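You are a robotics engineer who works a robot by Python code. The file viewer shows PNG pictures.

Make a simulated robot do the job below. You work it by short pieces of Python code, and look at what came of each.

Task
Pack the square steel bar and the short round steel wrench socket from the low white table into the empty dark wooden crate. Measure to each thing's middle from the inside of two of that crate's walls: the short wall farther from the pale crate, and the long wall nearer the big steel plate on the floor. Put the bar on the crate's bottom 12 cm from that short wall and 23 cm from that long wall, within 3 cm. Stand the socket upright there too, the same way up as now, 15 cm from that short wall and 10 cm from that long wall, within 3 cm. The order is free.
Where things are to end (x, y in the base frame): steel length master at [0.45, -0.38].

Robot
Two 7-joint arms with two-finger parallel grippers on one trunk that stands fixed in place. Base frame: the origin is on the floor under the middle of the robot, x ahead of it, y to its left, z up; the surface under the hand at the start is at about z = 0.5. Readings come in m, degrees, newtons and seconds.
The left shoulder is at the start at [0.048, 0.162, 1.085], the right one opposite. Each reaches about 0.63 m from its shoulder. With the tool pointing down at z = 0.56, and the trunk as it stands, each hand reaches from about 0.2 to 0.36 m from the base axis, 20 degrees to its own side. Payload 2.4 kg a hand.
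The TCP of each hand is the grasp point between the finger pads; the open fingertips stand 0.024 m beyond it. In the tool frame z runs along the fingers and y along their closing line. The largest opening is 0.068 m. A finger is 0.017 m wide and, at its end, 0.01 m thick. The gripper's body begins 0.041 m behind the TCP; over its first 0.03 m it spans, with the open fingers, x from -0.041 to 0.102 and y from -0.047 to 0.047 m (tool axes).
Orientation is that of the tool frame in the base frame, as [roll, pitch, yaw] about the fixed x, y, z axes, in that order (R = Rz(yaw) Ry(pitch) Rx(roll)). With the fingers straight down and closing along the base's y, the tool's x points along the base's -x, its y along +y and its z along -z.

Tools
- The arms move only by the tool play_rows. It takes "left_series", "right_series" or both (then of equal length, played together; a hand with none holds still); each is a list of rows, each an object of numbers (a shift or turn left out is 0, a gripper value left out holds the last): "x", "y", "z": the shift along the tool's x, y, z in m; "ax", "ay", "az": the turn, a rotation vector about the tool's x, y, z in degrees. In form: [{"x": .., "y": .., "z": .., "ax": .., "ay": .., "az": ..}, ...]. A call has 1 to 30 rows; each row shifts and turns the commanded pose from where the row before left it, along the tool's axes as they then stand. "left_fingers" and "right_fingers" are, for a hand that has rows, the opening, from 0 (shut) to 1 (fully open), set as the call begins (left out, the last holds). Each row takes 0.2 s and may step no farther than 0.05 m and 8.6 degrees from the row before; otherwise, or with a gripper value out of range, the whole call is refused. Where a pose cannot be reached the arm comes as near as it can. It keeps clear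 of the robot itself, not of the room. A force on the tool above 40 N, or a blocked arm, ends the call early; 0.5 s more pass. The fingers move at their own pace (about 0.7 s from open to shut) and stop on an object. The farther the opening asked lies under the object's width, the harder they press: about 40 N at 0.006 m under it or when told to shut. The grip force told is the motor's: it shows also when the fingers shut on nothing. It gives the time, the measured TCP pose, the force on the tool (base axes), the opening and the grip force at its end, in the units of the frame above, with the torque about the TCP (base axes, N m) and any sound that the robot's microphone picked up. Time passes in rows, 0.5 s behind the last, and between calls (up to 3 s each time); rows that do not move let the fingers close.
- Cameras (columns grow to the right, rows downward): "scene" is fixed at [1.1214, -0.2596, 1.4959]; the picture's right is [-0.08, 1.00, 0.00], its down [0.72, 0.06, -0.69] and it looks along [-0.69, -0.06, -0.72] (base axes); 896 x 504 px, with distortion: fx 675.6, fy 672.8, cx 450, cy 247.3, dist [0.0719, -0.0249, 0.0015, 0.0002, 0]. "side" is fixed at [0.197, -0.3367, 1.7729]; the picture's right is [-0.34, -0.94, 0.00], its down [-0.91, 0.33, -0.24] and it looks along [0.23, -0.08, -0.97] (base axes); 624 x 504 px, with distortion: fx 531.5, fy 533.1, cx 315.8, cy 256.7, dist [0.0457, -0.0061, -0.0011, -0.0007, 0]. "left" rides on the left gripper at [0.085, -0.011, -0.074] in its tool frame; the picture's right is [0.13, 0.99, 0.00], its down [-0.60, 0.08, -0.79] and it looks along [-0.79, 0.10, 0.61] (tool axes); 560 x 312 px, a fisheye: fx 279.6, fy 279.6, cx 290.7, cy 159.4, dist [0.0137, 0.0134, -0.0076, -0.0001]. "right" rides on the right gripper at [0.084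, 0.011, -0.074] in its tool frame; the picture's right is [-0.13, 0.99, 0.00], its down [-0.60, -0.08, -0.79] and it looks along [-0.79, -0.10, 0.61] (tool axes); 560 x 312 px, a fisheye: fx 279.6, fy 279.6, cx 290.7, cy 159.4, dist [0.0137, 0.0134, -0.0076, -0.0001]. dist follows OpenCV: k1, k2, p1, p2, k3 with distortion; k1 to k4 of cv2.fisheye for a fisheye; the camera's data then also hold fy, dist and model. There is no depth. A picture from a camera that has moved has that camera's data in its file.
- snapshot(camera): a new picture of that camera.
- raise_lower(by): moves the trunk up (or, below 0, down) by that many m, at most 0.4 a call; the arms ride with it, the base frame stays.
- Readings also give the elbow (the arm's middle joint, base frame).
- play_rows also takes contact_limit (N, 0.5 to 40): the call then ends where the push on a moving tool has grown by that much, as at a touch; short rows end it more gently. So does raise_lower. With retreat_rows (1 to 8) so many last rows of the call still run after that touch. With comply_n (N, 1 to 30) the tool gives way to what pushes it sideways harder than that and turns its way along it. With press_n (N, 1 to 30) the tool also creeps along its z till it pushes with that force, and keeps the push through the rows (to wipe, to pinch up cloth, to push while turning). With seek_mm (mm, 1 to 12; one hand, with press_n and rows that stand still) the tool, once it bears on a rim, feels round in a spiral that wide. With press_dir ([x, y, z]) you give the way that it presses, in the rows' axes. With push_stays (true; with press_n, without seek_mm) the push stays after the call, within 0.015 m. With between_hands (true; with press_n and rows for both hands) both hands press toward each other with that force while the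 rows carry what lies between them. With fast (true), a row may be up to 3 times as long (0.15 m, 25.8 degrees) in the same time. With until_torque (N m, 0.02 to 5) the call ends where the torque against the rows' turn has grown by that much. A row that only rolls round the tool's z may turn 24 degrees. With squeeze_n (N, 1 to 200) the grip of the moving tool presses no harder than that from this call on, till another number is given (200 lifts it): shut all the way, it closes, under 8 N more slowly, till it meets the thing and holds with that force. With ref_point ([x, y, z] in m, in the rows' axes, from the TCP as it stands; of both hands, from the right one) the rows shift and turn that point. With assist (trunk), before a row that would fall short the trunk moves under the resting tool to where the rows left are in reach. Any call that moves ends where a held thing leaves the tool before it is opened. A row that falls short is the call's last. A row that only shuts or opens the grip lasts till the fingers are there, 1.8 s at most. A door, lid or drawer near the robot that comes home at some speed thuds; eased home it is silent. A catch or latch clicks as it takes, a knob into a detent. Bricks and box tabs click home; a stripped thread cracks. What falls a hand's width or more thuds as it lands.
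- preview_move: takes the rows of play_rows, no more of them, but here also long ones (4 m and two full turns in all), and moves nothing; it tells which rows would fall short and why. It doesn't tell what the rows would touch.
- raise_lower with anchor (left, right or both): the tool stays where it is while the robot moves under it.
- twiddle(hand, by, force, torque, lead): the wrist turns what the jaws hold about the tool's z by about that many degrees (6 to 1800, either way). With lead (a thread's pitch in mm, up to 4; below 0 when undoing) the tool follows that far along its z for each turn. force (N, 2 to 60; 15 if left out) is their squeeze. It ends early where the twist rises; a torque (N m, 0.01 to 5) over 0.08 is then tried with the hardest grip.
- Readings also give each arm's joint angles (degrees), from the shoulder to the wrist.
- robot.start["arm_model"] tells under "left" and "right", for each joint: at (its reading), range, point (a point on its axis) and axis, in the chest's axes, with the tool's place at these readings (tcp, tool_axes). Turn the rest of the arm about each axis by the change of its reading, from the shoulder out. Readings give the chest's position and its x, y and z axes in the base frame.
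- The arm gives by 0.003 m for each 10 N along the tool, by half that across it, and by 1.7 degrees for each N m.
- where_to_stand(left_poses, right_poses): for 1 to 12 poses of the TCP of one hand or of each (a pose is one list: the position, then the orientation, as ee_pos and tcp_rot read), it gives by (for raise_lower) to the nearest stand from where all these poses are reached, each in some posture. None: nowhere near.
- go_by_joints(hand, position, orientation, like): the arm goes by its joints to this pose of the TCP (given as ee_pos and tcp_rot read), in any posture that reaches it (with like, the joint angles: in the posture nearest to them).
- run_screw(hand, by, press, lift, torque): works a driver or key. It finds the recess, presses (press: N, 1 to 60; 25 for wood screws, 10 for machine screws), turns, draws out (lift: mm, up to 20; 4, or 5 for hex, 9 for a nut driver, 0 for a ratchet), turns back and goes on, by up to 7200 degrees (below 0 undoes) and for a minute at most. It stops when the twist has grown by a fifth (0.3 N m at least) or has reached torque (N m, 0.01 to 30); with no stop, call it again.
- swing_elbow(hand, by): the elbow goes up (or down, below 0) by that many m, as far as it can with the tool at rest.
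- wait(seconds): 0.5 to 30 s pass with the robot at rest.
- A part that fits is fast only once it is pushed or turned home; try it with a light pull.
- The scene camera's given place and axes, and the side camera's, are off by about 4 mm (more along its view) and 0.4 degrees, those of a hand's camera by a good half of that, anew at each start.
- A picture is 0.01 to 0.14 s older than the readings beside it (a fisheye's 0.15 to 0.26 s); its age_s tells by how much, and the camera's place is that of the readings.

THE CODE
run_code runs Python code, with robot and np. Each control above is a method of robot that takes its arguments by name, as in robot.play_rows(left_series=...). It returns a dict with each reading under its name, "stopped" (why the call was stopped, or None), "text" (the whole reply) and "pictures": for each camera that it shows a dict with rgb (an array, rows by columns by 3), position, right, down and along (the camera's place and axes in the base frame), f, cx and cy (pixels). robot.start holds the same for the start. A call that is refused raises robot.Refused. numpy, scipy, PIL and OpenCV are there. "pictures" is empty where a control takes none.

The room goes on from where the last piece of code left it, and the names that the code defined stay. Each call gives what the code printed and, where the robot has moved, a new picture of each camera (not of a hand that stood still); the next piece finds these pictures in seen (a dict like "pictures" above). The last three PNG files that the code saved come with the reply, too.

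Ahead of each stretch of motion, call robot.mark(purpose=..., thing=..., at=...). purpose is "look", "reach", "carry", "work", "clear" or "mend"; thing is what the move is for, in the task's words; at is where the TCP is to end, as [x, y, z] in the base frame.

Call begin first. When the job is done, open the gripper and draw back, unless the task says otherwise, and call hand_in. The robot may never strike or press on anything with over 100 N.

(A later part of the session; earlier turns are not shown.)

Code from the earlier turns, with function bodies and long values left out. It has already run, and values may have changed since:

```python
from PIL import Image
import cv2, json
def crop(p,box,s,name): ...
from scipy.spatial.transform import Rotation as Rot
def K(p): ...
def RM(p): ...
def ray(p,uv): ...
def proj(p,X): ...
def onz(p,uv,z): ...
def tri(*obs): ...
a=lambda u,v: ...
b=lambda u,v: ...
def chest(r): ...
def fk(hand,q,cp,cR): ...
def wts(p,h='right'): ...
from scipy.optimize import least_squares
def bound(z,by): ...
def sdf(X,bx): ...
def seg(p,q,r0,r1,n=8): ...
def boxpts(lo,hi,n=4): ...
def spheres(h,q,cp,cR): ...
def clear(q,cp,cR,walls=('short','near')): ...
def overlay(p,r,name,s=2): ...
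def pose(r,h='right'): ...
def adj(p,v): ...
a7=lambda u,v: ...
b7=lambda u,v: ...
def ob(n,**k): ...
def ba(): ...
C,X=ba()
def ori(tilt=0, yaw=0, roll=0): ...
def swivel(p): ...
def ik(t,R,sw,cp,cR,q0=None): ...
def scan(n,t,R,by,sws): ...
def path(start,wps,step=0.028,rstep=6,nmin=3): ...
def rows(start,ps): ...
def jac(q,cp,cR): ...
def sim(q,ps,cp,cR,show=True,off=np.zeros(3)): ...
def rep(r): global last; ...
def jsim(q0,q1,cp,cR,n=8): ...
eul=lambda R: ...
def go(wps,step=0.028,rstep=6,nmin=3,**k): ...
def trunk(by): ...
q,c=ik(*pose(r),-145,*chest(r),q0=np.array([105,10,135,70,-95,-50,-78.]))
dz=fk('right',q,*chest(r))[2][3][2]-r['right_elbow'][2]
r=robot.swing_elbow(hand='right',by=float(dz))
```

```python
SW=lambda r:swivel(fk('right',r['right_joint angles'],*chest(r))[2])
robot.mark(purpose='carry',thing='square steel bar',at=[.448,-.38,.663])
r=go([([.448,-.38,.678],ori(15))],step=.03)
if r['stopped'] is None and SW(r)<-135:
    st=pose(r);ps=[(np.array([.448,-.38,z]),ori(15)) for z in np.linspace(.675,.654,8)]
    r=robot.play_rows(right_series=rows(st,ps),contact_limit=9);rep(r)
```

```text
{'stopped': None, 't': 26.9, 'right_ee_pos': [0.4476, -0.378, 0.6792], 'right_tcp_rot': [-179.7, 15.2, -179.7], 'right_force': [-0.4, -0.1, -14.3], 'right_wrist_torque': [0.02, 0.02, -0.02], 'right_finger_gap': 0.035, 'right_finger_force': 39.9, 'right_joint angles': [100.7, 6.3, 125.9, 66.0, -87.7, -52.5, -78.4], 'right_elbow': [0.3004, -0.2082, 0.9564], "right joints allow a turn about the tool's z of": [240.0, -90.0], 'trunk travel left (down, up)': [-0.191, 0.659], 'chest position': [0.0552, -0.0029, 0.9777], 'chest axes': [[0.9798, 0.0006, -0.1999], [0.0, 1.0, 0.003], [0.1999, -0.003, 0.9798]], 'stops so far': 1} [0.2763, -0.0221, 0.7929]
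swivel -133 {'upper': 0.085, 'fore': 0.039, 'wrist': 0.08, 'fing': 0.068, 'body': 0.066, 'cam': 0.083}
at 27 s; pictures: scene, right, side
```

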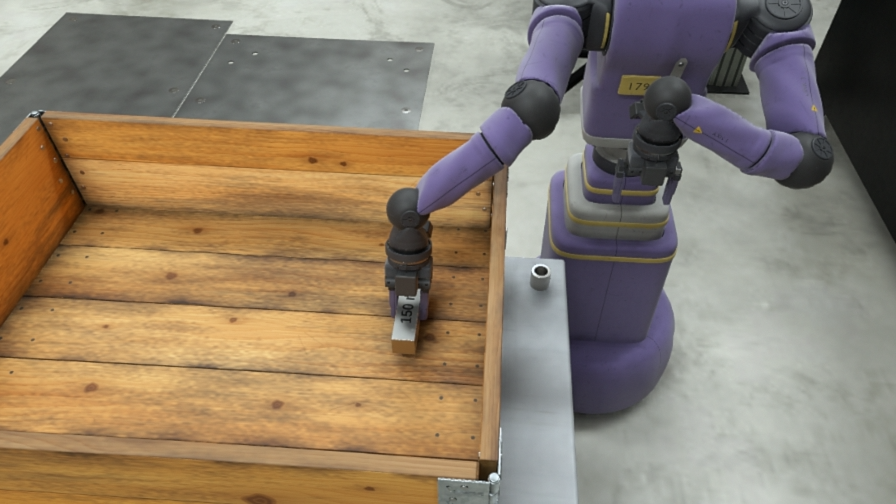

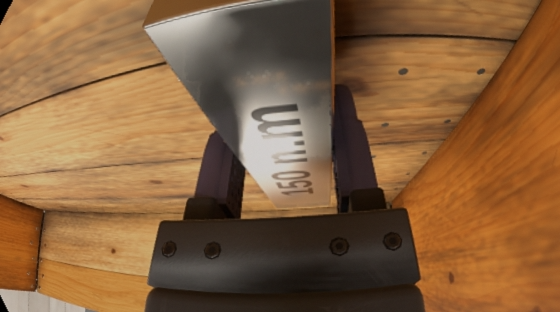

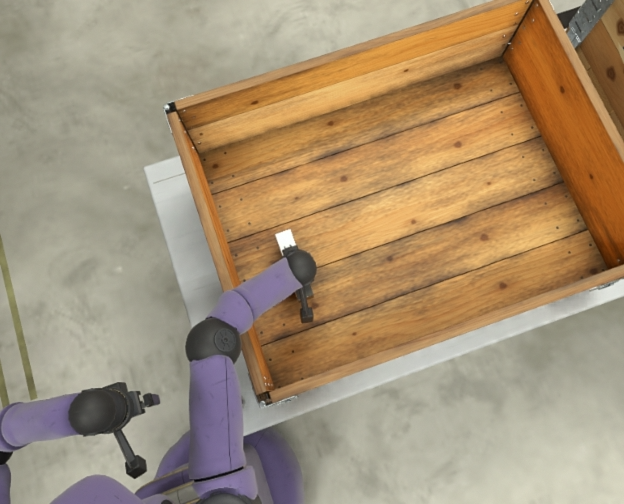

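```python
st=pose(r);ps=[(np.array([.4476,-.379,z]),ori(15)) for z in (.669,.664,.659)]
r=robot.play_rows(right_series=rows(st,ps),contact_limit=9);rep(r)
```

```text
{'stopped': None, 't': 28.2, 'right_ee_pos': [0.447, -0.3809, 0.6588], 'right_tcp_rot': [179.7, 15.1, 179.5], 'right_force': [0.6, -0.2, -14.0], 'right_wrist_torque': [0.01, 0.05, -0.02], 'right_finger_gap': 0.035, 'right_finger_force': 40.3, 'right_joint angles': [96.6, 8.0, 126.7, 61.4, -86.7, -51.6, -76.7], 'right_elbow': [0.3004, -0.2163, 0.9379], "right joints allow a turn about the tool's z of": [240.0, -100.0], 'trunk travel left (down, up)': [-0.191, 0.659], 'chest position': [0.0552, -0.003, 0.9777], 'chest axes': [[0.9798, 0.0006, -0.1999], [0.0, 1.0, 0.0031], [0.1999, -0.003, 0.9798]], 'stops so far': 1} [0.2763, -0.0221, 0.7929]
swivel -134 {'upper': 0.067, 'fore': 0.024, 'wrist': 0.082, 'fing': 0.07, 'body': 0.068, 'cam': 0.084}
at 28 s; pictures: scene, right, side
```

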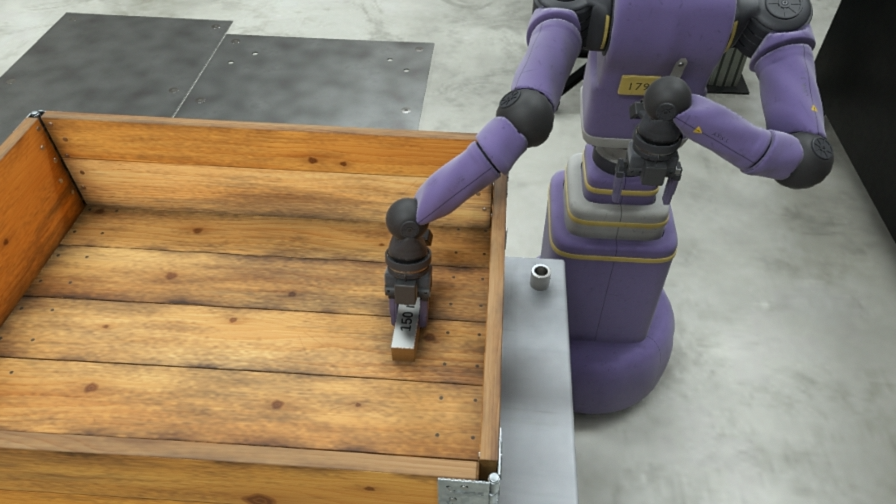

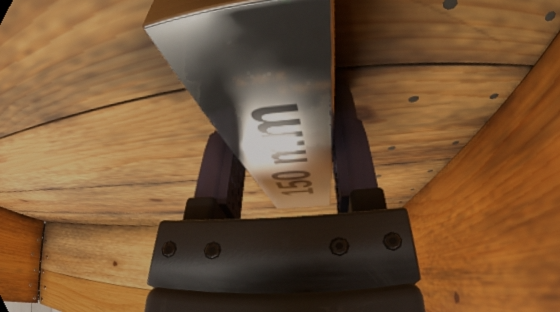

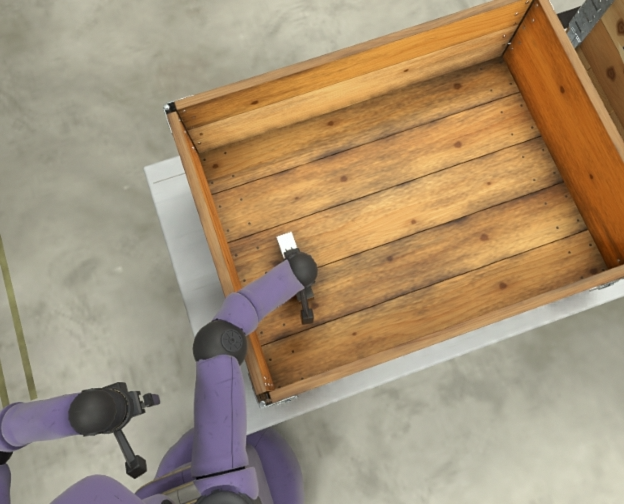

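```python
def down(d,n,**k):
    R=pose(last)[1];v=R.T@np.array([0,0,-d/n]);r=robot.play_rows(right_series=[dict(x=float(v[0]),y=float(v[1]),z=float(v[2]))]*n,**k);rep(r);return r
r=down(.014,7,contact_limit=9)
```

```text
{'stopped': "stopped in row 4 (right hand): the force on the tool changed by as much as was asked; the commanded pose now lies on the row's line, as far along as the tool got", 't': 29.5, 'right_ee_pos': [0.4482, -0.3803, 0.6587], 'right_tcp_rot': [-180.0, 14.9, 179.6], 'right_force': [-0.1, -0.2, -11.0], 'right_wrist_torque': [-0.1, -0.22, -0.01], 'right_finger_gap': 0.035, 'right_finger_force': 39.8, 'right_joint angles': [96.2, 8.1, 126.3, 60.7, -86.7, -51.6, -76.1], 'right_elbow': [0.2967, -0.2151, 0.9399], "right joints allow a turn about the tool's z of": [240.0, -100.0], 'trunk travel left (down, up)': [-0.191, 0.659], 'chest position': [0.0548, -0.0025, 0.9777], 'chest axes': [[0.9799, 0.0005, -0.1995], [0.0, 1.0, 0.0026], [0.1995, -0.0026, 0.9799]], 'stops so far': 1, 'stopped in row 4 (right hand)': "the force on the tool changed by as much as was asked; the commanded pose now lies on the row's line, as far along as the tool got"} [0.2763, -0.0222, 0.7929]
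swivel -133 {'upper': 0.066, 'fore': 0.024, 'wrist': 0.082, 'fing': 0.07, 'body': 0.068, 'cam': 0.084}
at 29 s; pictures: scene, side
```

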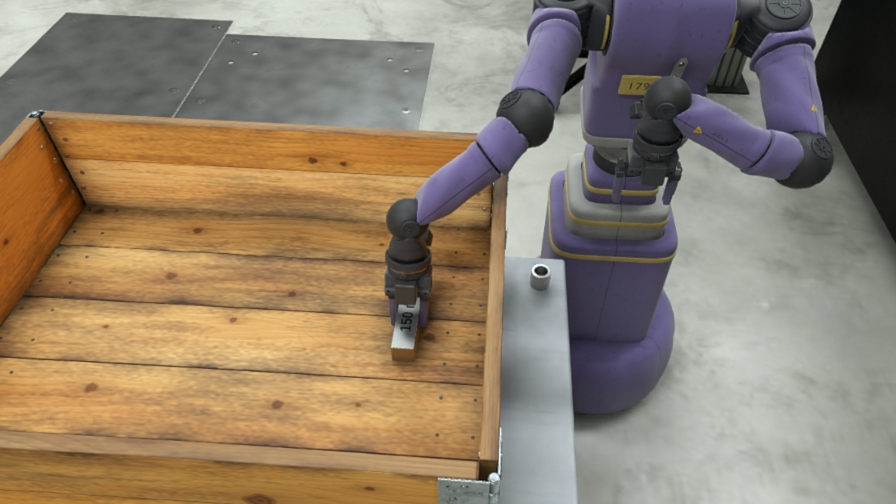

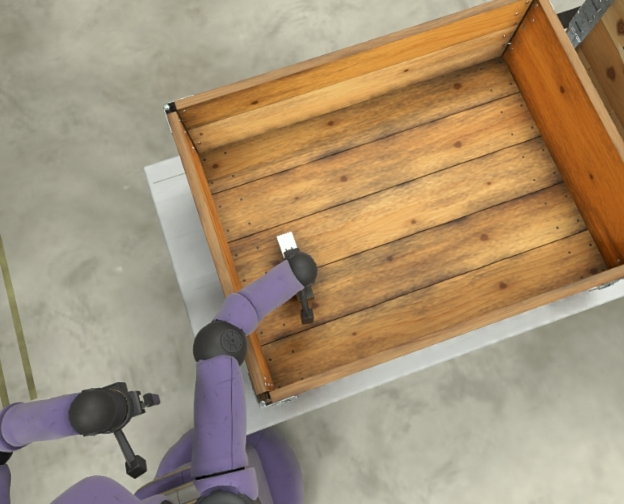

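```python
SP=np.array([.32,-.41,.662]);SG=np.array([.228,-.159,.53])
def scan2(n,t,R,by,sws):
    for sw in sws:
        q,c=ik(np.array(t),R,sw,*trunk(by));cl=clear(q,*trunk(by));print(n,by,sw,q.round(0),'ok' if c<1e-3 else 'FAIL',{k:cl[k] for k in('upper','fore','wrist','body','cam')})
for tilt,yaw,by in((0,-70,-.02),(0,80,-.02),(10,-70,0),(15,-70,0.0),(-10,90,0)):
    scan2(f'place {tilt} {yaw}',SP,ori(tilt,yaw),by,(60,80,100,115))
    scan2(f'  pick {tilt}',SG,ori(tilt),by,(10,45))
```

```text
place 0 -70 -0.02 60 [ 34.  55. -44.  53.  71. -62.  59.] ok {'upper': 0.08, 'fore': 0.007, 'wrist': 0.062, 'body': 0.042, 'cam': 0.037}
place 0 -70 -0.02 80 [ 47.  60. -73.  53.  87. -53.  61.] ok {'upper': 0.095, 'fore': 0.02, 'wrist': 0.062, 'body': 0.042, 'cam': 0.037}
place 0 -70 -0.02 100 [  64.   60. -106.   53.  106.  -44.   59.] ok {'upper': 0.11, 'fore': 0.033, 'wrist': 0.062, 'body': 0.042, 'cam': 0.037}
place 0 -70 -0.02 115 [  75.   57. -129.   53.  123.  -38.   55.] ok {'upper': 0.12, 'fore': 0.04, 'wrist': 0.062, 'body': 0.042, 'cam': 0.037}
  pick 0 -0.02 10 [  0.   5.  -9.  69.   4. -61.   7.] ok {'upper': 0.117, 'fore': 0.039, 'wrist': 0.043, 'body': 0.029, 'cam': 0.076}
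  pick 0 -0.02 45 [  8.  22. -40.  69.  21. -57.  30.] ok {'upper': 0.079, 'fore': 0.016, 'wrist': 0.043, 'body': 0.029, 'cam': 0.076}
place 0 80 -0.02 60 [ 34.  55. -44.  53.  71. -62. -91.] ok {'upper': 0.08, 'fore': 0.007, 'wrist': 0.062, 'body': 0.044, 'cam': 0.047}
place 0 80 -0.02 80 [ 47.  60. -73.  53.  87. -53. -89.] ok {'upper': 0.095, 'fore': 0.02, 'wrist': 0.062, 'body': 0.044, 'cam': 0.047}
place 0 80 -0.02 100 [  64.   60. -106.   53.  106.  -44.  -91.] ok {'upper': 0.11, 'fore': 0.033, 'wrist': 0.062, 'body': 0.044, 'cam': 0.047}
place 0 80 -0.02 115 [  75.   57. -129.   53.  123.  -38.  -95.] ok {'upper': 0.12, 'fore': 0.04, 'wrist': 0.062, 'body': 0.044, 'cam': 0.047}
  pick 0 -0.02 10 [  0.   5.  -9.  69.   4. -61.   7.] ok {'upper': 0.117, 'fore': 0.039, 'wrist': 0.043, 'body': 0.029, 'cam': 0.076}
  pick 0 -0.02 45 [  8.  22. -40.  69.  21. -57.  30.] ok {'upper': 0.079, 'fore': 0.016, 'wrist': 0.043, 'body': 0.029, 'cam': 0.076}
place 10 -70 0 60 [ 29.  53. -45.  57.  56. -56.  71.] ok {'upper': 0.091, 'fore': 0.004, 'wrist': 0.053, 'body': 0.037, 'cam': 0.023}
place 10 -70 0 80 [ 43.  57. -74.  57.  70. -47.  76.] ok {'upper': 0.106, 'fore': 0.017, 'wrist': 0.053, 'body': 0.037, 'cam': 0.023}
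place 10 -70 0 100 [  60.   57. -106.   57.   85.  -37.   79.] ok {'upper': 0.12, 'fore': 0.028, 'wrist': 0.053, 'body': 0.037, 'cam': 0.023}
place 10 -70 0 115 [  71.   54. -128.   57.   99.  -30.   79.] ok {'upper': 0.13, 'fore': 0.035, 'wrist': 0.053, 'body': 0.037, 'cam': 0.023}
  pick 10 0 10 [ -2.   5.  -9.  63.   2. -44.   8.] ok {'upper': 0.127, 'fore': 0.043, 'wrist': 0.043, 'body': 0.029, 'cam': 0.081}
  pick 10 0 45 [  5.  20. -41.  63.  11. -41.  36.] ok {'upper': 0.093, 'fore': 0.031, 'wrist': 0.043, 'body': 0.029, 'cam': 0.081}
place 15 -70 0.0 60 [ 27.  53. -43.  62.  48. -55.  78.] ok {'upper': 0.093, 'fore': -0.001, 'wrist': 0.048, 'body': 0.035, 'cam': 0.017}
place 15 -70 0.0 80 [ 41.  58. -73.  62.  59. -47.  86.] ok {'upper': 0.107, 'fore': 0.011, 'wrist': 0.048, 'body': 0.035, 'cam': 0.017}
place 15 -70 0.0 100 [  60.   58. -107.   62.   72.  -37.   93.] ok {'upper': 0.122, 'fore': 0.023, 'wrist': 0.048, 'body': 0.035, 'cam': 0.017}
place 15 -70 0.0 115 [  72.   55. -130.   62.   81.  -29.   96.] ok {'upper': 0.133, 'fore': 0.032, 'wrist': 0.048, 'body': 0.035, 'cam': 0.017}
  pick 15 0.0 10 [ -5.   5.  -9.  64.   0. -37.  10.] ok {'upper': 0.137, 'fore': 0.046, 'wrist': 0.043, 'body': 0.029, 'cam': 0.083}
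  pick 15 0.0 45 [  3.  21. -41.  64.   4. -37.  42.] ok {'upper': 0.102, 'fore': 0.038, 'wrist': 0.043, 'body': 0.029, 'cam': 0.083}
place -10 90 0 60 [ 33.  51. -47.  53.  56. -59. -91.] ok {'upper': 0.085, 'fore': 0.008, 'wrist': 0.062, 'body': 0.048, 'cam': 0.065}
place -10 90 0 80 [ 45.  55. -75.  53.  71. -51. -86.] ok {'upper': 0.1, 'fore': 0.021, 'wrist': 0.062, 'body': 0.048, 'cam': 0.065}
place -10 90 0 100 [  60.   55. -105.   53.   87.  -42.  -83.] ok {'upper': 0.115, 'fore': 0.034, 'wrist': 0.062, 'body': 0.048, 'cam': 0.065}
place -10 90 0 115 [  70.   52. -127.   53.  101.  -35.  -84.] ok {'upper': 0.125, 'fore': 0.041, 'wrist': 0.062, 'body': 0.048, 'cam': 0.065}
  pick -10 0 10 [ 13.   3.  -9.  46.   7. -62.   5.] ok {'upper': 0.075, 'fore': 0.035, 'wrist': 0.043, 'body': 0.029, 'cam': 0.07}
  pick -10 0 45 [ 19.  15. -43.  46.  31. -57.  21.] ok {'upper': 0.047, 'fore': 0.011, 'wrist': 0.043, 'body': 0.029, 'cam': 0.07}
at 29 s; pictures: none, as the robot has not moved
```

```python
robot.mark(purpose='clear',thing='square steel bar',at=[.43,-.37,.89])
r=robot.play_rows(right_series=[{}],right_fingers=1.0);rep(r)
if r['stopped'] is None and r['right_finger_gap']>.06:
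    r=go([([.447,-.38,.70],ori(15)),([.43,-.37,.79],ori(15))],step=.035)
    if r['stopped'] is None:
        r=robot.raise_lower(by=0.10);rep(r)
```

```text
{'stopped': None, 't': 30.2, 'right_ee_pos': [0.4479, -0.3798, 0.6582], 'right_tcp_rot': [179.9, 14.9, 179.6], 'right_force': [0.1, -0.3, -0.6], 'right_mean force': [0.06, -0.28, -1.91], 'right_wrist_torque': [-0.02, 0.0, 0.02], 'right_finger_gap': 0.068, 'right_finger_force': 0.4, 'right_joint angles': [95.7, 8.3, 126.2, 59.7, -86.9, -51.7, -75.5], 'right_elbow': [0.2977, -0.2183, 0.9358], "right joints allow a turn about the tool's z of": [240.0, -100.0], 'trunk travel left (down, up)': [-0.191, 0.659], 'chest position': [0.053, -0.0023, 0.9776], 'chest axes': [[0.9802, 0.0003, -0.1981], [0.0, 1.0, 0.0016], [0.1981, -0.0016, 0.9802]], 'stops so far': 1} [0.276, -0.0219, 0.7928]
swivel -133 {'upper': 0.064, 'fore': 0.023, 'wrist': 0.082, 'fing': 0.07, 'body': 0.068, 'cam': 0.085}
{'stopped': None, 't': 31.9, 'right_ee_pos': [0.4288, -0.372, 0.79], 'right_tcp_rot': [180.0, 15.0, -179.9], 'right_force': [0.8, 0.1, 0.9], 'right_wrist_torque': [0.03, -0.02, -0.01], 'right_finger_gap': 0.068, 'right_finger_force': 0.0, 'right_joint angles': [117.9, -1.8, 116.7, 84.3, -94.4, -63.7, -81.2], 'right_elbow': [0.303, -0.179, 1.0302], "right joints allow a turn about the tool's z of": [250.0, -90.0], 'trunk travel left (down, up)': [-0.191, 0.659], 'chest position': [0.0531, -0.0021, 0.9771], 'chest axes': [[0.9801, 0.0003, -0.1986], [0.0, 1.0, 0.0015], [0.1986, -0.0014, 0.9801]], 'stops so far': 1} [0.2761, -0.022, 0.7929]
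swivel -123 {'upper': 0.142, 'fore': 0.121, 'wrist': 0.084, 'fing': 0.061, 'body': 0.059, 'cam': 0.077}
{'stopped': None, 't': 33.6, 'right_ee_pos': [0.4302, -0.3707, 0.8898], 'right_tcp_rot': [179.7, 15.1, -179.9], 'right_force': [0.0, -0.9, 0.8], 'right_wrist_torque': [-0.03, 0.0, 0.02], 'right_finger_gap': 0.068, 'right_finger_force': 0.0, 'right_joint angles': [86.9, -4.6, 81.9, 77.7, -63.9, -90.3, -71.3], 'right_elbow': [0.2876, -0.1679, 1.039], 'trunk travel left (down, up)': [-0.291, 0.559], 'chest position': [0.035, -0.0002, 1.0778], 'chest axes': [[0.9922, 0.0002, -0.1249], [0.0, 1.0, 0.0014], [0.1249, -0.0014, 0.9922]], 'stops so far': 1} [0.2779, -0.0212, 0.8915]
swivel -80 {'upper': 0.175, 'fore': 0.169, 'wrist': 0.146, 'fing': 0.068, 'body': 0.109, 'cam': 0.114}
at 34 s; pictures: scene, right, left, side
```

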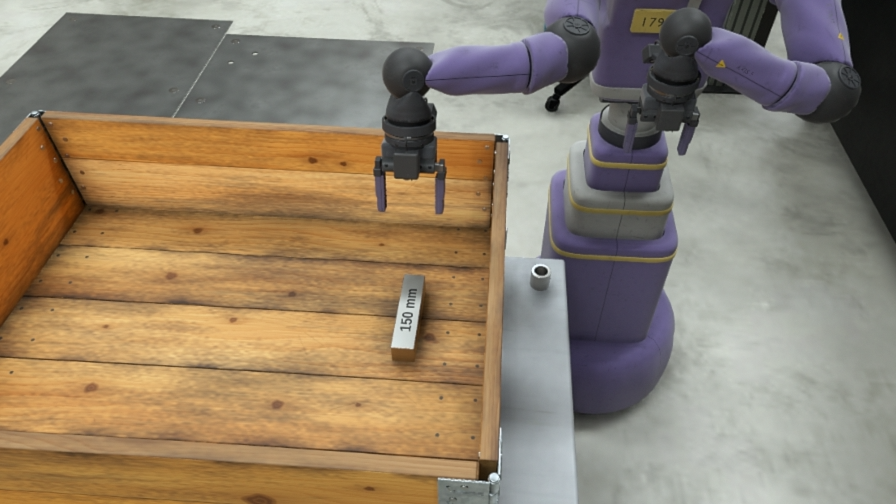

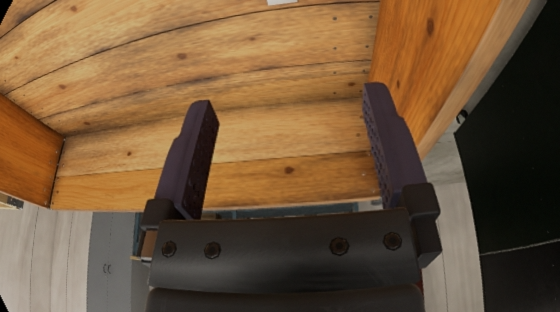

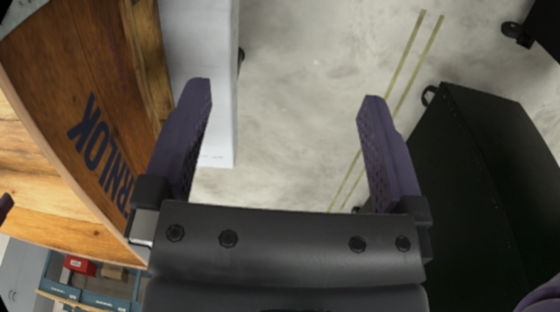

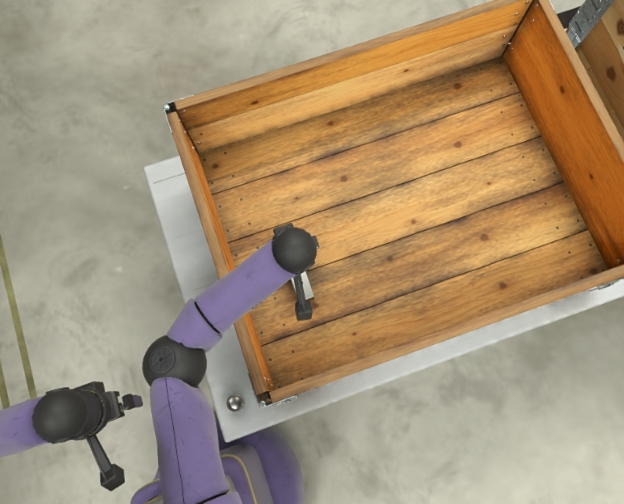

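```python
s0=(np.array([.4479,-.3798,.6582]),ori(15))
print(sim([95.7,8.3,126.2,59.7,-86.9,-51.7,-75.5],path(s0,[([.447,-.38,.70],ori(15)),([.43,-.37,.79],ori(15))],.035),*trunk(-.11),show=False))
ch=chest(r);q0=r['right_joint angles']
for tg,tl_,sw in(([.40,-.17,.89],25,20),([.38,-.17,.89],30,20)):
    q1,c=ik(np.array(tg),ori(tl_),sw,*ch);print(q1.round(),c);jsim(q0,q1,*ch,n=10)
s1=(np.array(tg),ori(tl_))
ps=path(s1,[([.35,-.158,.83],ori(24)),([.27,-.157,.68],ori(8)),([.228,-.159,.585],ori(0)),([.228,-.159,.53],ori(0))],.035)
qs=sim(q1,ps,*ch)
```

```text
[117.30467142  -1.32438898 117.42009285  82.61486262 -94.98478405 -63.10360613 -79.80570198]
[  35.   21.  -12.  118.   24. -115.   23.] 0.029920768073319774
[ 0.425 -0.368  0.891] [-15.   0.   0.] sw -80 fing 0.068
[ 0.418 -0.399  0.913] [-21.  -3. -12.] sw -67 fing 0.107
[ 0.416 -0.418  0.939] [-27.  -4. -21.] sw -53 upper 0.133
[ 0.421 -0.421  0.966] [-34.  -5. -27.] sw -39 upper 0.113
[ 0.431 -0.407  0.988] [-40.  -5. -28.] sw -25 upper 0.094
[ 0.443 -0.376  0.999] [-44.  -4. -26.] sw -13 upper 0.076
[ 0.453 -0.332  0.994] [-44.  -4. -21.] sw -2 upper 0.059
[ 0.453 -0.279  0.972] [-42.  -3. -14.] sw 7 upper 0.043
[ 0.437 -0.223  0.936] [-35.  -2.  -7.] sw 16 upper 0.029
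[ 0.4   -0.17   0.889] [-25.   0.   0.] sw 24 upper 0.018
[  28.   18.   -8.  128.   18. -115.   19.] 3.749532449702836e-24
[ 0.425 -0.368  0.891] [-15.   0.   0.] sw -80 fing 0.068
[ 0.411 -0.4    0.906] [-19.  -3. -13.] sw -68 fing 0.105
[ 0.404 -0.42   0.928] [-26.  -5. -23.] sw -54 cam 0.123
[ 0.405 -0.425  0.953] [-33.  -6. -29.] sw -40 upper 0.105
[ 0.412 -0.413  0.973] [-39.  -7. -31.] sw -27 upper 0.083
[ 0.422 -0.384  0.984] [-43.  -6. -29.] sw -15 upper 0.063
[ 0.431 -0.341  0.981] [-45.  -6. -24.] sw -5 upper 0.044
[ 0.431 -0.286  0.963] [-44.  -5. -17.] sw 5 upper 0.027
[ 0.416 -0.227  0.93 ] [-38.  -3.  -8.] sw 13 upper 0.014
[ 0.38 -0.17  0.89] [-30.   0.  -0.] sw 20 upper 0.014
[ 0.375 -0.167  0.88 ] [  26.   18.   -9.  128.   18. -114.   20.] sw 20 [ 0.151 -0.232  0.869] upper 0.017 arm 0.017
[ 0.366 -0.162  0.861] [  22.   18.  -10.  128.   16. -112.   20.] sw 21 [ 0.137 -0.23   0.862] fore 0.018 arm 0.018
[ 0.351 -0.158  0.832] [  17.   18.  -11.  128.   15. -109.   21.] sw 21 [ 0.116 -0.229  0.855] fore 0.02 arm 0.02
[ 0.335 -0.158  0.802] [  12.   18.  -12.  127.   14. -106.   21.] sw 22 [ 0.095 -0.23   0.85 ] fore 0.019 arm 0.019
[ 0.319 -0.157  0.773] [   7.   18.  -13.  124.   13. -102.   21.] sw 22 [ 0.076 -0.231  0.847] fore 0.023 arm 0.023
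[ 0.303 -0.157  0.744] [  3.  19. -13. 121.  13. -98.  21.] sw 23 [ 0.06  -0.231  0.846] fore 0.023 arm 0.023
[ 0.288 -0.157  0.715] [ -0.  18. -14. 117.  12. -94.  21.] sw 23 [ 0.047 -0.23   0.846] fore 0.023 arm 0.023
[ 0.273 -0.157  0.685] [ -3.  18. -15. 112.  12. -90.  20.] sw 23 [ 0.037 -0.228  0.845] fore 0.022 arm 0.022
[ 0.257 -0.157  0.656] [ -4.  18. -16. 107.  12. -85.  20.] sw 24 [ 0.031 -0.226  0.845] fore 0.025 arm 0.025
[ 0.24  -0.158  0.628] [ -5.  17. -17. 100.  12. -81.  19.] sw 24 [ 0.027 -0.223  0.845] fore 0.027 arm 0.027
[ 0.229 -0.159  0.596] [ -4.  16. -18.  91.  11. -75.  18.] sw 23 [ 0.03  -0.217  0.843] body 0.029 arm 0.03
[ 0.228 -0.159  0.563] [ -1.  14. -19.  79.  11. -67.  16.] sw 23 [ 0.042 -0.208  0.84 ] body 0.029 arm 0.031
[ 0.228 -0.159  0.541] [  2.  12. -19.  69.  11. -60.  15.] sw 22 [ 0.054 -0.201  0.839] body 0.029 arm 0.032
[ 0.228 -0.159  0.53 ] [  3.  11. -20.  63.  11. -57.  14.] sw 22 [ 0.061 -0.197  0.838] body 0.029 arm 0.032
at 34 s; pictures: none, as the robot has not moved
```

```python
def cmap(wps,sws):
    for t,R in wps:
        o=[]
        for sw in sws:
            q,c=ik(np.array(t),R,sw,*ch,q0=np.array([5,sw*.7,-sw*.6,110,sw*.6,-90,sw*.7]));cl=clear(q,*ch);o.append(f"{sw}:{'' if c<1e-3 else 'X'}{min(cl['upper'],cl['fore']):.3f}(j4 {q[3]:.0f} j6 {q[5]:.0f})")
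        print(t,*o)
sws=(10,25,40,55,70)
cmap([([.42,-.17,.885],ori(25)),([.40,-.155,.83],ori(25)),([.35,-.15,.77],ori(22)),([.3,-.15,.71],ori(18)),([.25,-.152,.65],ori(12)),([.228,-.159,.585],ori(8)),([.228,-.159,.53],ori(8))],sws)
print()
cmap([([.32,-.17,.885],ori(15)),([.29,-.155,.83],ori(15)),([.26,-.15,.77],ori(15)),([.24,-.15,.71],ori(14)),([.23,-.152,.65],ori(12)),([.228,-.159,.585],ori(10)),([.228,-.159,.53],ori(10))],sws)
for tg,tl_,sw in(([.43,-.17,.885],25,15),([.32,-.17,.885],15,60)):
    q1,c=ik(np.array(tg),ori(tl_),sw,*ch);print(q1.round(),c);jsim(q0,q1,*ch,n=8)
```

```text
[0.42, -0.17, 0.885] 10:X0.022(j4 112 j6 -115) 25:0.023(j4 112 j6 -112) 40:0.047(j4 112 j6 -105) 55:0.081(j4 112 j6 -97) 70:0.121(j4 112 j6 -87)
[0.4, -0.155, 0.83] 10:0.026(j4 114 j6 -106) 25:0.011(j4 114 j6 -103) 40:0.028(j4 114 j6 -98) 55:0.055(j4 114 j6 -91) 70:0.091(j4 114 j6 -83)
[0.35, -0.15, 0.77] 10:0.036(j4 118 j6 -97) 25:0.012(j4 118 j6 -96) 40:0.009(j4 118 j6 -92) 55:0.025(j4 118 j6 -86) 70:0.051(j4 118 j6 -80)
[0.3, -0.15, 0.71] 10:0.043(j4 117 j6 -87) 25:0.026(j4 117 j6 -86) 40:0.011(j4 117 j6 -83) 55:0.004(j4 117 j6 -79) 70:0.013(j4 117 j6 -74)
[0.25, -0.152, 0.65] 10:0.047(j4 109 j6 -77) 25:0.038(j4 109 j6 -76) 40:0.025(j4 109 j6 -74) 55:0.011(j4 109 j6 -71) 70:-0.005(j4 109 j6 -67)
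[0.228, -0.159, 0.585] 10:0.042(j4 91 j6 -64) 25:0.037(j4 91 j6 -63) 40:0.029(j4 91 j6 -61) 55:0.017(j4 91 j6 -59) 70:0.004(j4 91 j6 -55)
[0.228, -0.159, 0.53] 10:0.043(j4 68 j6 -49) 25:0.038(j4 68 j6 -48) 40:0.030(j4 68 j6 -47) 55:0.021(j4 68 j6 -45) 70:0.010(j4 68 j6 -42)

[0.32, -0.17, 0.885] 10:X0.060(j4 134 j6 -115) 25:X0.062(j4 134 j6 -115) 40:X0.064(j4 134 j6 -115) 55:0.077(j4 134 j6 -111) 70:0.120(j4 134 j6 -99)
[0.29, -0.155, 0.83] 10:X0.036(j4 138 j6 -115) 25:X0.038(j4 138 j6 -115) 40:0.041(j4 138 j6 -114) 55:0.061(j4 138 j6 -106) 70:0.091(j4 138 j6 -95)
[0.26, -0.15, 0.77] 10:0.068(j4 136 j6 -106) 25:0.054(j4 136 j6 -104) 40:0.045(j4 136 j6 -100) 55:0.047(j4 136 j6 -95) 70:0.057(j4 136 j6 -88)
[0.24, -0.15, 0.71] 10:0.058(j4 127 j6 -89) 25:0.050(j4 127 j6 -88) 40:0.039(j4 127 j6 -86) 55:0.030(j4 127 j6 -82) 70:0.026(j4 127 j6 -78)
[0.23, -0.152, 0.65] 10:0.051(j4 112 j6 -76) 25:0.045(j4 112 j6 -75) 40:0.036(j4 112 j6 -73) 55:0.024(j4 112 j6 -71) 70:0.010(j4 112 j6 -67)
[0.228, -0.159, 0.585] 10:0.043(j4 91 j6 -62) 25:0.039(j4 91 j6 -61) 40:0.031(j4 91 j6 -59) 55:0.021(j4 91 j6 -57) 70:0.009(j4 91 j6 -54)
[0.228, -0.159, 0.53] 10:0.043(j4 68 j6 -47) 25:0.040(j4 68 j6 -46) 40:0.033(j4 68 j6 -45) 55:0.024(j4 68 j6 -43) 70:0.013(j4 68 j6 -41)
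[  39.   13.   -8.  109.   15. -113.   13.] 8.280563389468514e-27
[ 0.425 -0.368  0.891] [-15.   0.   0.] sw -80 fing 0.068
[ 0.423 -0.396  0.915] [-21.  -3. -12.] sw -64 fing 0.106
[ 0.429 -0.405  0.942] [-28.  -5. -20.] sw -48 upper 0.127
[ 0.442 -0.392  0.965] [-34.  -6. -23.] sw -33 upper 0.104
[ 0.457 -0.357  0.974] [-38.  -5. -21.] sw -19 upper 0.082
[ 0.467 -0.303  0.963] [-38.  -4. -15.] sw -6 upper 0.061
[ 0.461 -0.237  0.932] [-34.  -3.  -8.] sw 5 upper 0.041
[ 0.43  -0.17   0.885] [-25.   0.  -0.] sw 15 upper 0.022
[  43.   52.  -36.  134.   58. -107.   58.] 8.032266244706037e-27
[ 0.425 -0.368  0.891] [-15.   0.   0.] sw -80 fing 0.068
[ 0.41  -0.442  0.957] [-31.  -4. -24.] sw -57 cam 0.141
[ 0.404 -0.47   1.038] [-49.  -2. -37.] sw -30 upper 0.13
[ 0.416 -0.444  1.107] [-63.   1. -36.] sw -5 upper 0.115
[ 0.438 -0.371  1.128] [-69.   0. -26.] sw 15 upper 0.103
[ 0.448 -0.281  1.084] [-62.  -1. -13.] sw 32 upper 0.093
[ 0.414 -0.207  0.988] [-43.  -0.  -3.] sw 46 upper 0.087
[ 0.32  -0.17   0.885] [-15.  -0.  -0.] sw 60 fing 0.035
at 34 s; pictures: none, as the robot has not moved
```

```python
tg=np.array([.42,-.2,.89]);q1,c=ik(tg,ori(23),33,*ch);print(q1.round(),c);jsim(q0,q1,*ch,n=8)
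WS=[([.36,-.16,.868],ori(26)),([.30,-.153,.82],ori(22)),([.25,-.152,.73],ori(15)),([.226,-.158,.59],ori(8))]
sim(q1,path((tg,ori(23)),WS,.035),*ch)
robot.mark(purpose='reach',thing='steel wrench socket',at=[.228,-.159,.53])
if c<1e-3:
    r=robot.go_by_joints(hand='right',position=tg.tolist(),orientation=eul(ori(23)),like=q1.tolist());rep(r)
    st=pose(r);ps=path(st,WS,.035);sim(r['right_joint angles'],ps,*chest(r));print(robot.preview_move(right_series=rows(st,ps))['text'])
```

```text
[  41.   30.  -16.  110.   34. -109.   24.] 8.814523046642713e-28
[ 0.425 -0.368  0.891] [-15.   0.   0.] sw -80 fing 0.068
[ 0.422 -0.413  0.928] [-24.  -3. -15.] sw -62 fing 0.128
[ 0.426 -0.434  0.971] [-35.  -5. -25.] sw -43 upper 0.126
[ 0.44  -0.425  1.007] [-44.  -5. -27.] sw -24 upper 0.105
[ 0.458 -0.387  1.023] [-48.  -4. -23.] sw -7 upper 0.086
[ 0.471 -0.328  1.008] [-46.  -4. -16.] sw 8 upper 0.069
[ 0.462 -0.261  0.96 ] [-38.  -2.  -7.] sw 21 upper 0.054
[ 0.42 -0.2   0.89] [-23.   0.   0.] sw 33 fing 0.033
[ 0.412 -0.193  0.888] [  39.   30.  -16.  113.   33. -110.   26.] sw 33 [ 0.184 -0.274  0.91 ] fing 0.032 arm 0.037
[ 0.395 -0.179  0.883] [  35.   30.  -17.  119.   31. -110.   29.] sw 33 [ 0.173 -0.272  0.901] fing 0.029 arm 0.031
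[ 0.368 -0.162  0.872] [  29.   29.  -18.  128.   28. -111.   33.] sw 34 [ 0.154 -0.27   0.888] upper 0.028 arm 0.028
[ 0.34  -0.157  0.856] [  22.   30.  -19.  134.   26. -111.   36.] sw 35 [ 0.129 -0.274  0.878] fore 0.033 arm 0.033
[ 0.314 -0.154  0.835] [  15.   31.  -20.  137.   24. -109.   38.] sw 36 [ 0.104 -0.278  0.872] fore 0.036 arm 0.036
[ 0.292 -0.153  0.81 ] [   8.   33.  -21.  139.   21. -105.   38.] sw 38 [ 0.078 -0.282  0.87 ] body 0.036 arm 0.042
[ 0.273 -0.152  0.783] [   1.   34.  -22.  137.   19. -100.   39.] sw 39 [ 0.055 -0.285  0.87 ] body 0.036 arm 0.046
[ 0.258 -0.152  0.753] [ -3.  34. -23. 134.  16. -94.  39.] sw 41 [ 0.038 -0.286  0.871] body 0.036 arm 0.044
[ 0.248 -0.152  0.721] [ -6.  34. -25. 128.  14. -88.  38.] sw 41 [ 0.027 -0.284  0.87 ] body 0.036 arm 0.037
[ 0.239 -0.153  0.689] [ -8.  33. -27. 121.  13. -82.  38.] sw 41 [ 0.021 -0.279  0.869] fore 0.031 arm 0.031
[ 0.232 -0.154  0.656] [ -8.  31. -28. 113.  12. -76.  37.] sw 41 [ 0.019 -0.273  0.866] fore 0.031 arm 0.031
[ 0.228 -0.156  0.623] [ -7.  29. -30. 104.  12. -69.  35.] sw 41 [ 0.022 -0.265  0.861] fore 0.031 arm 0.031
[ 0.226 -0.157  0.601] [ -5.  27. -31.  97.  12. -65.  34.] sw 40 [ 0.026 -0.258  0.857] fore 0.031 arm 0.031
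[ 0.226 -0.158  0.59 ] [ -4.  26. -31.  93.  12. -63.  33.] sw 40 [ 0.03  -0.254  0.855] fore 0.03 arm 0.03
{'stopped': None, 't': 36.4, 'right_ee_pos': [0.4198, -0.1997, 0.8903], 'right_tcp_rot': [179.9, 23.2, 179.9], 'right_force': [0.2, 0.3, 0.5], 'right_wrist_torque': [0.03, -0.02, 0.02], 'right_finger_gap': 0.068, 'right_finger_force': 0.0, 'right_joint angles': [43.0, 36.4, -21.9, 111.2, 40.0, -105.7, 31.0], 'right_elbow': [0.1863, -0.2944, 0.9301], 'trunk travel left (down, up)': [-0.291, 0.559], 'chest position': [0.0356, -0.0016, 1.0784], 'chest axes': [[0.9922, 0.0001, -0.1246], [0.0, 1.0, 0.0014], [0.1246, -0.0014, 0.9922]], 'stops so far': 1} [0.2777, -0.0216, 0.8937]
swivel 41 {'upper': 0.057, 'fore': 0.057, 'wrist': 0.115, 'fing': 0.037, 'body': 0.09, 'cam': 0.077}
[ 0.412 -0.192  0.889] [  41.   36.  -22.  114.   39. -105.   32.] sw 41 [ 0.184 -0.295  0.926] fing 0.032 arm 0.053
[ 0.395 -0.178  0.884] [  38.   36.  -23.  120.   37. -106.   36.] sw 42 [ 0.175 -0.294  0.918] fing 0.029 arm 0.046
[ 0.368 -0.162  0.872] [  32.   36.  -25.  128.   34. -107.   41.] sw 43 [ 0.158 -0.294  0.906] fing 0.032 arm 0.041
[ 0.34  -0.157  0.856] [  25.   38.  -25.  134.   31. -106.   44.] sw 44 [ 0.136 -0.299  0.898] fing 0.033 arm 0.044
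[ 0.314 -0.154  0.835] [  19.   39.  -26.  138.   29. -105.   46.] sw 46 [ 0.114 -0.304  0.892] fing 0.036 arm 0.046
[ 0.292 -0.153  0.81 ] [  12.   41.  -28.  139.   26. -101.   47.] sw 48 [ 0.092 -0.308  0.89 ] body 0.036 arm 0.046
[ 0.273 -0.152  0.782] [  6.  42. -30. 137.  22. -96.  48.] sw 49 [ 0.072 -0.311  0.889] body 0.036 arm 0.048
[ 0.258 -0.152  0.753] [  2.  42. -32. 134.  19. -91.  48.] sw 51 [ 0.057 -0.311  0.888] body 0.036 arm 0.041
[ 0.248 -0.152  0.721] [ -1.  41. -34. 128.  17. -85.  48.] sw 51 [ 0.047 -0.308  0.885] fore 0.032 arm 0.032
[ 0.239 -0.153  0.689] [ -2.  40. -36. 121.  16. -80.  47.] sw 51 [ 0.041 -0.302  0.881] fore 0.023 arm 0.023
[ 0.232 -0.154  0.656] [ -3.  38. -37. 113.  15. -74.  45.] sw 51 [ 0.039 -0.295  0.876] fore 0.022 arm 0.022
[ 0.228 -0.156  0.623] [ -2.  35. -39. 104.  14. -67.  44.] sw 50 [ 0.04  -0.285  0.87 ] fore 0.023 arm 0.023
[ 0.226 -0.157  0.601] [ -1.  33. -40.  97.  14. -63.  42.] sw 50 [ 0.043 -0.277  0.865] fore 0.023 arm 0.023
[ 0.226 -0.158  0.59 ] [  0.  31. -40.  93.  14. -61.  41.] sw 50 [ 0.046 -0.272  0.863] fore 0.023 arm 0.023
every row is in reach
at 36 s; pictures: scene, right, side
```

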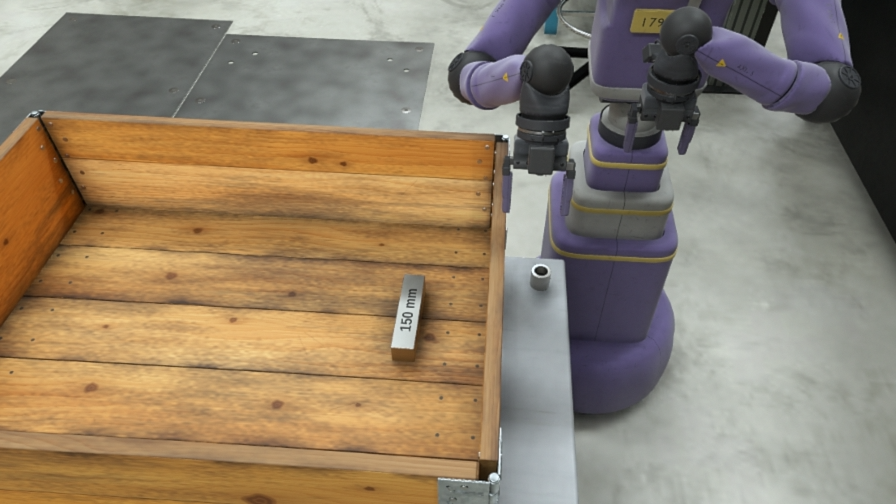

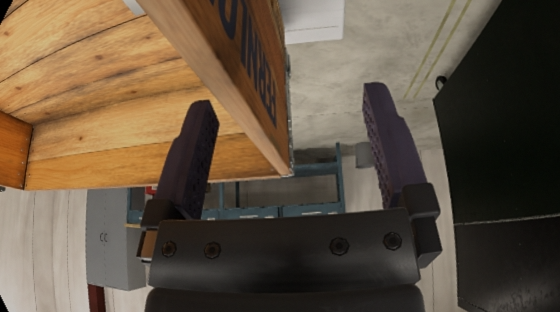

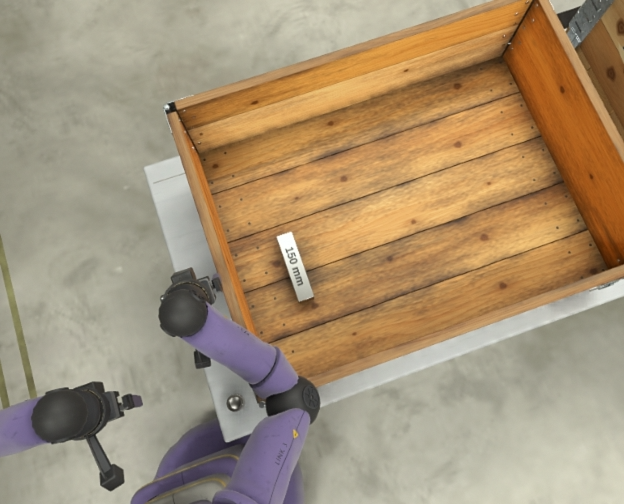

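```python
TL=11
WS=[([.36,-.16,.868],ori(28)),([.295,-.153,.815],ori(24)),([.24,-.152,.725],ori(18)),([.222,-.158,.58],ori(TL))]
st=pose(r);ps=path(st,WS+[([.227,-.159,.529],ori(TL))],.035);sim(r['right_joint angles'],ps,*chest(r));pv=robot.preview_move(right_series=rows(st,ps))['text'];print(pv)
BARPIC=dict(seen)
if pv.startswith('every'): r=go(WS,.035)
```

```text
[ 0.412 -0.192  0.889] [  41.   36.  -22.  114.   39. -105.   33.] sw 41 [ 0.183 -0.296  0.926] fing 0.032 arm 0.053
[ 0.395 -0.178  0.884] [  37.   36.  -23.  121.   36. -105.   36.] sw 42 [ 0.172 -0.295  0.917] fing 0.03 arm 0.046
[ 0.369 -0.162  0.872] [  31.   37.  -24.  129.   32. -105.   41.] sw 43 [ 0.154 -0.296  0.905] fing 0.032 arm 0.042
[ 0.34  -0.157  0.856] [  24.   38.  -25.  135.   29. -105.   44.] sw 45 [ 0.132 -0.301  0.897] fing 0.033 arm 0.046
[ 0.315 -0.154  0.835] [  17.   40.  -26.  139.   26. -103.   46.] sw 46 [ 0.109 -0.306  0.892] fing 0.036 arm 0.047
[ 0.292 -0.153  0.811] [ 10.  41. -28. 140.  23. -99.  48.] sw 48 [ 0.086 -0.311  0.89 ] body 0.036 arm 0.05
[ 0.271 -0.152  0.785] [  4.  43. -30. 140.  19. -94.  49.] sw 50 [ 0.064 -0.314  0.891] body 0.036 arm 0.053
[ 0.253 -0.152  0.757] [ -1.  43. -32. 137.  15. -89.  50.] sw 52 [ 0.047 -0.316  0.892] body 0.036 arm 0.05
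[ 0.24  -0.152  0.727] [ -5.  43. -34. 132.  12. -83.  50.] sw 52 [ 0.036 -0.313  0.89 ] body 0.036 arm 0.043
[ 0.234 -0.153  0.694] [ -6.  41. -36. 124.  11. -77.  49.] sw 52 [ 0.031 -0.307  0.886] fore 0.034 arm 0.034
[ 0.228 -0.154  0.661] [ -5.  39. -37. 116.  11. -72.  48.] sw 52 [ 0.03 -0.3   0.88] fore 0.03 arm 0.03
[ 0.224 -0.156  0.628] [ -4.  36. -39. 107.  11. -66.  46.] sw 51 [ 0.032 -0.29   0.874] fore 0.03 arm 0.03
[ 0.222 -0.158  0.595] [ -2.  33. -41.  96.  11. -59.  44.] sw 50 [ 0.037 -0.277  0.866] body 0.03 arm 0.031
[ 0.223 -0.158  0.562] [  0.  29. -42.  84.  10. -51.  43.] sw 49 [ 0.045 -0.261  0.857] body 0.03 arm 0.031
[ 0.225 -0.159  0.54 ] [  3.  25. -43.  74.  10. -46.  41.] sw 48 [ 0.054 -0.248  0.852] body 0.029 arm 0.031
[ 0.227 -0.159  0.529] [  4.  23. -43.  68.  10. -43.  40.] sw 48 [ 0.06  -0.24   0.849] body 0.029 arm 0.03
every row is in reach
{'stopped': None, 't': 40.1, 'right_ee_pos': [0.2214, -0.159, 0.5808], 'right_tcp_rot': [-179.8, 10.9, -179.9], 'right_force': [0.1, 0.8, -0.5], 'right_wrist_torque': [-0.02, 0.01, 0.03], 'right_finger_gap': 0.068, 'right_finger_force': 0.0, 'right_joint angles': [-0.2, 32.5, -44.0, 91.2, 10.2, -55.9, 46.2], 'right_elbow': [0.0441, -0.2731, 0.8617], "right joints allow a turn about the tool's z of": [140.0, -300.0], 'trunk travel left (down, up)': [-0.291, 0.559], 'chest position': [0.0355, -0.0009, 1.0781], 'chest axes': [[0.9923, 0.0001, -0.1235], [0.0, 1.0, 0.0011], [0.1235, -0.0011, 0.9923]], 'stops so far': 1} [0.2776, -0.0215, 0.8938]
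swivel 53 {'upper': 0.113, 'fore': 0.03, 'wrist': 0.045, 'fing': 0.033, 'body': 0.031, 'cam': 0.086}
at 40 s; pictures: scene, right, side
```

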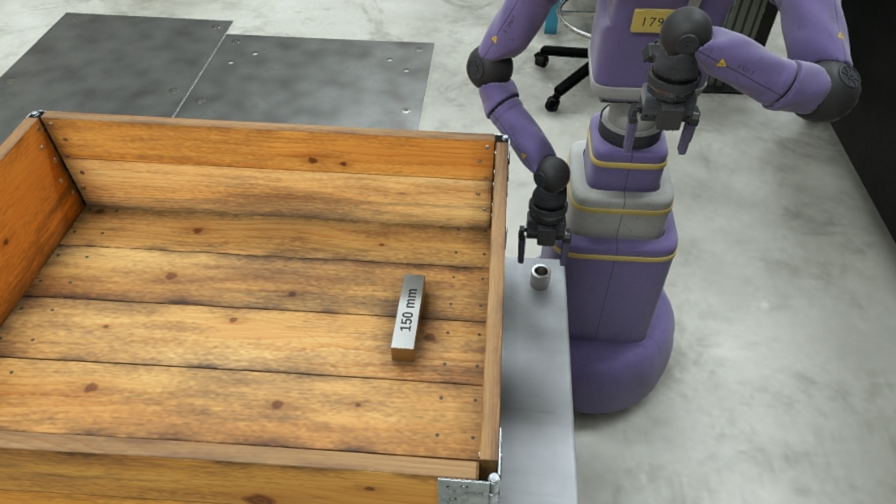

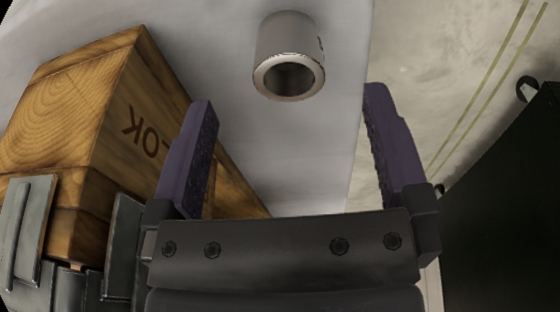

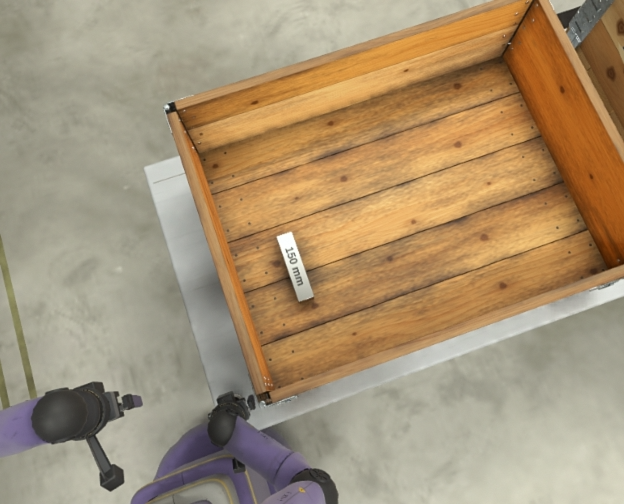

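```python
H2=seen['right'];h=adj(H2,C['right'])
for z in(.532,.535,.538):
    pts=np.array([onz(h,uv,z)[:2] for uv in((252.5,78),(326,75),(289,53),(290,102))]);f=least_squares(lambda v:np.linalg.norm(pts-v[:2],axis=1)-v[2],[.228,-.159,.018]);print(z,f.x.round(4),f.fun.round(4))
print([onz(h,(286,9.5),z).round(4) for z in(.492,.495,.498)])
im=cv2.resize(H2['rgb'],None,fx=5,fy=5,interpolation=cv2.INTER_CUBIC)
th=np.linspace(0,2*np.pi,60)
for z in(.536,.496): cv2.polylines(im,[((proj(h,np.c_[.2285+.018*np.cos(th),-.1595+.018*np.sin(th),z+0*th])+.5)*5).astype(np.int32)],False,(0,255,0),1)
Image.fromarray(im[:700,1000:1900]).save('a.png')
```

```text
0.532 [ 0.2362 -0.1607  0.0196] [ 0.0002  0.0002 -0.0002 -0.0002]
0.535 [ 0.233  -0.1604  0.019 ] [ 0.0002  0.0002 -0.0002 -0.0002]
0.538 [ 0.2298 -0.16    0.0185] [ 0.0002  0.0002 -0.0002 -0.0002]
[array([ 0.2171, -0.1595,  0.492 ]), array([ 0.2152, -0.1593,  0.495 ]), array([ 0.2133, -0.159 ,  0.498 ])]
at 40 s; pictures: a.png
```

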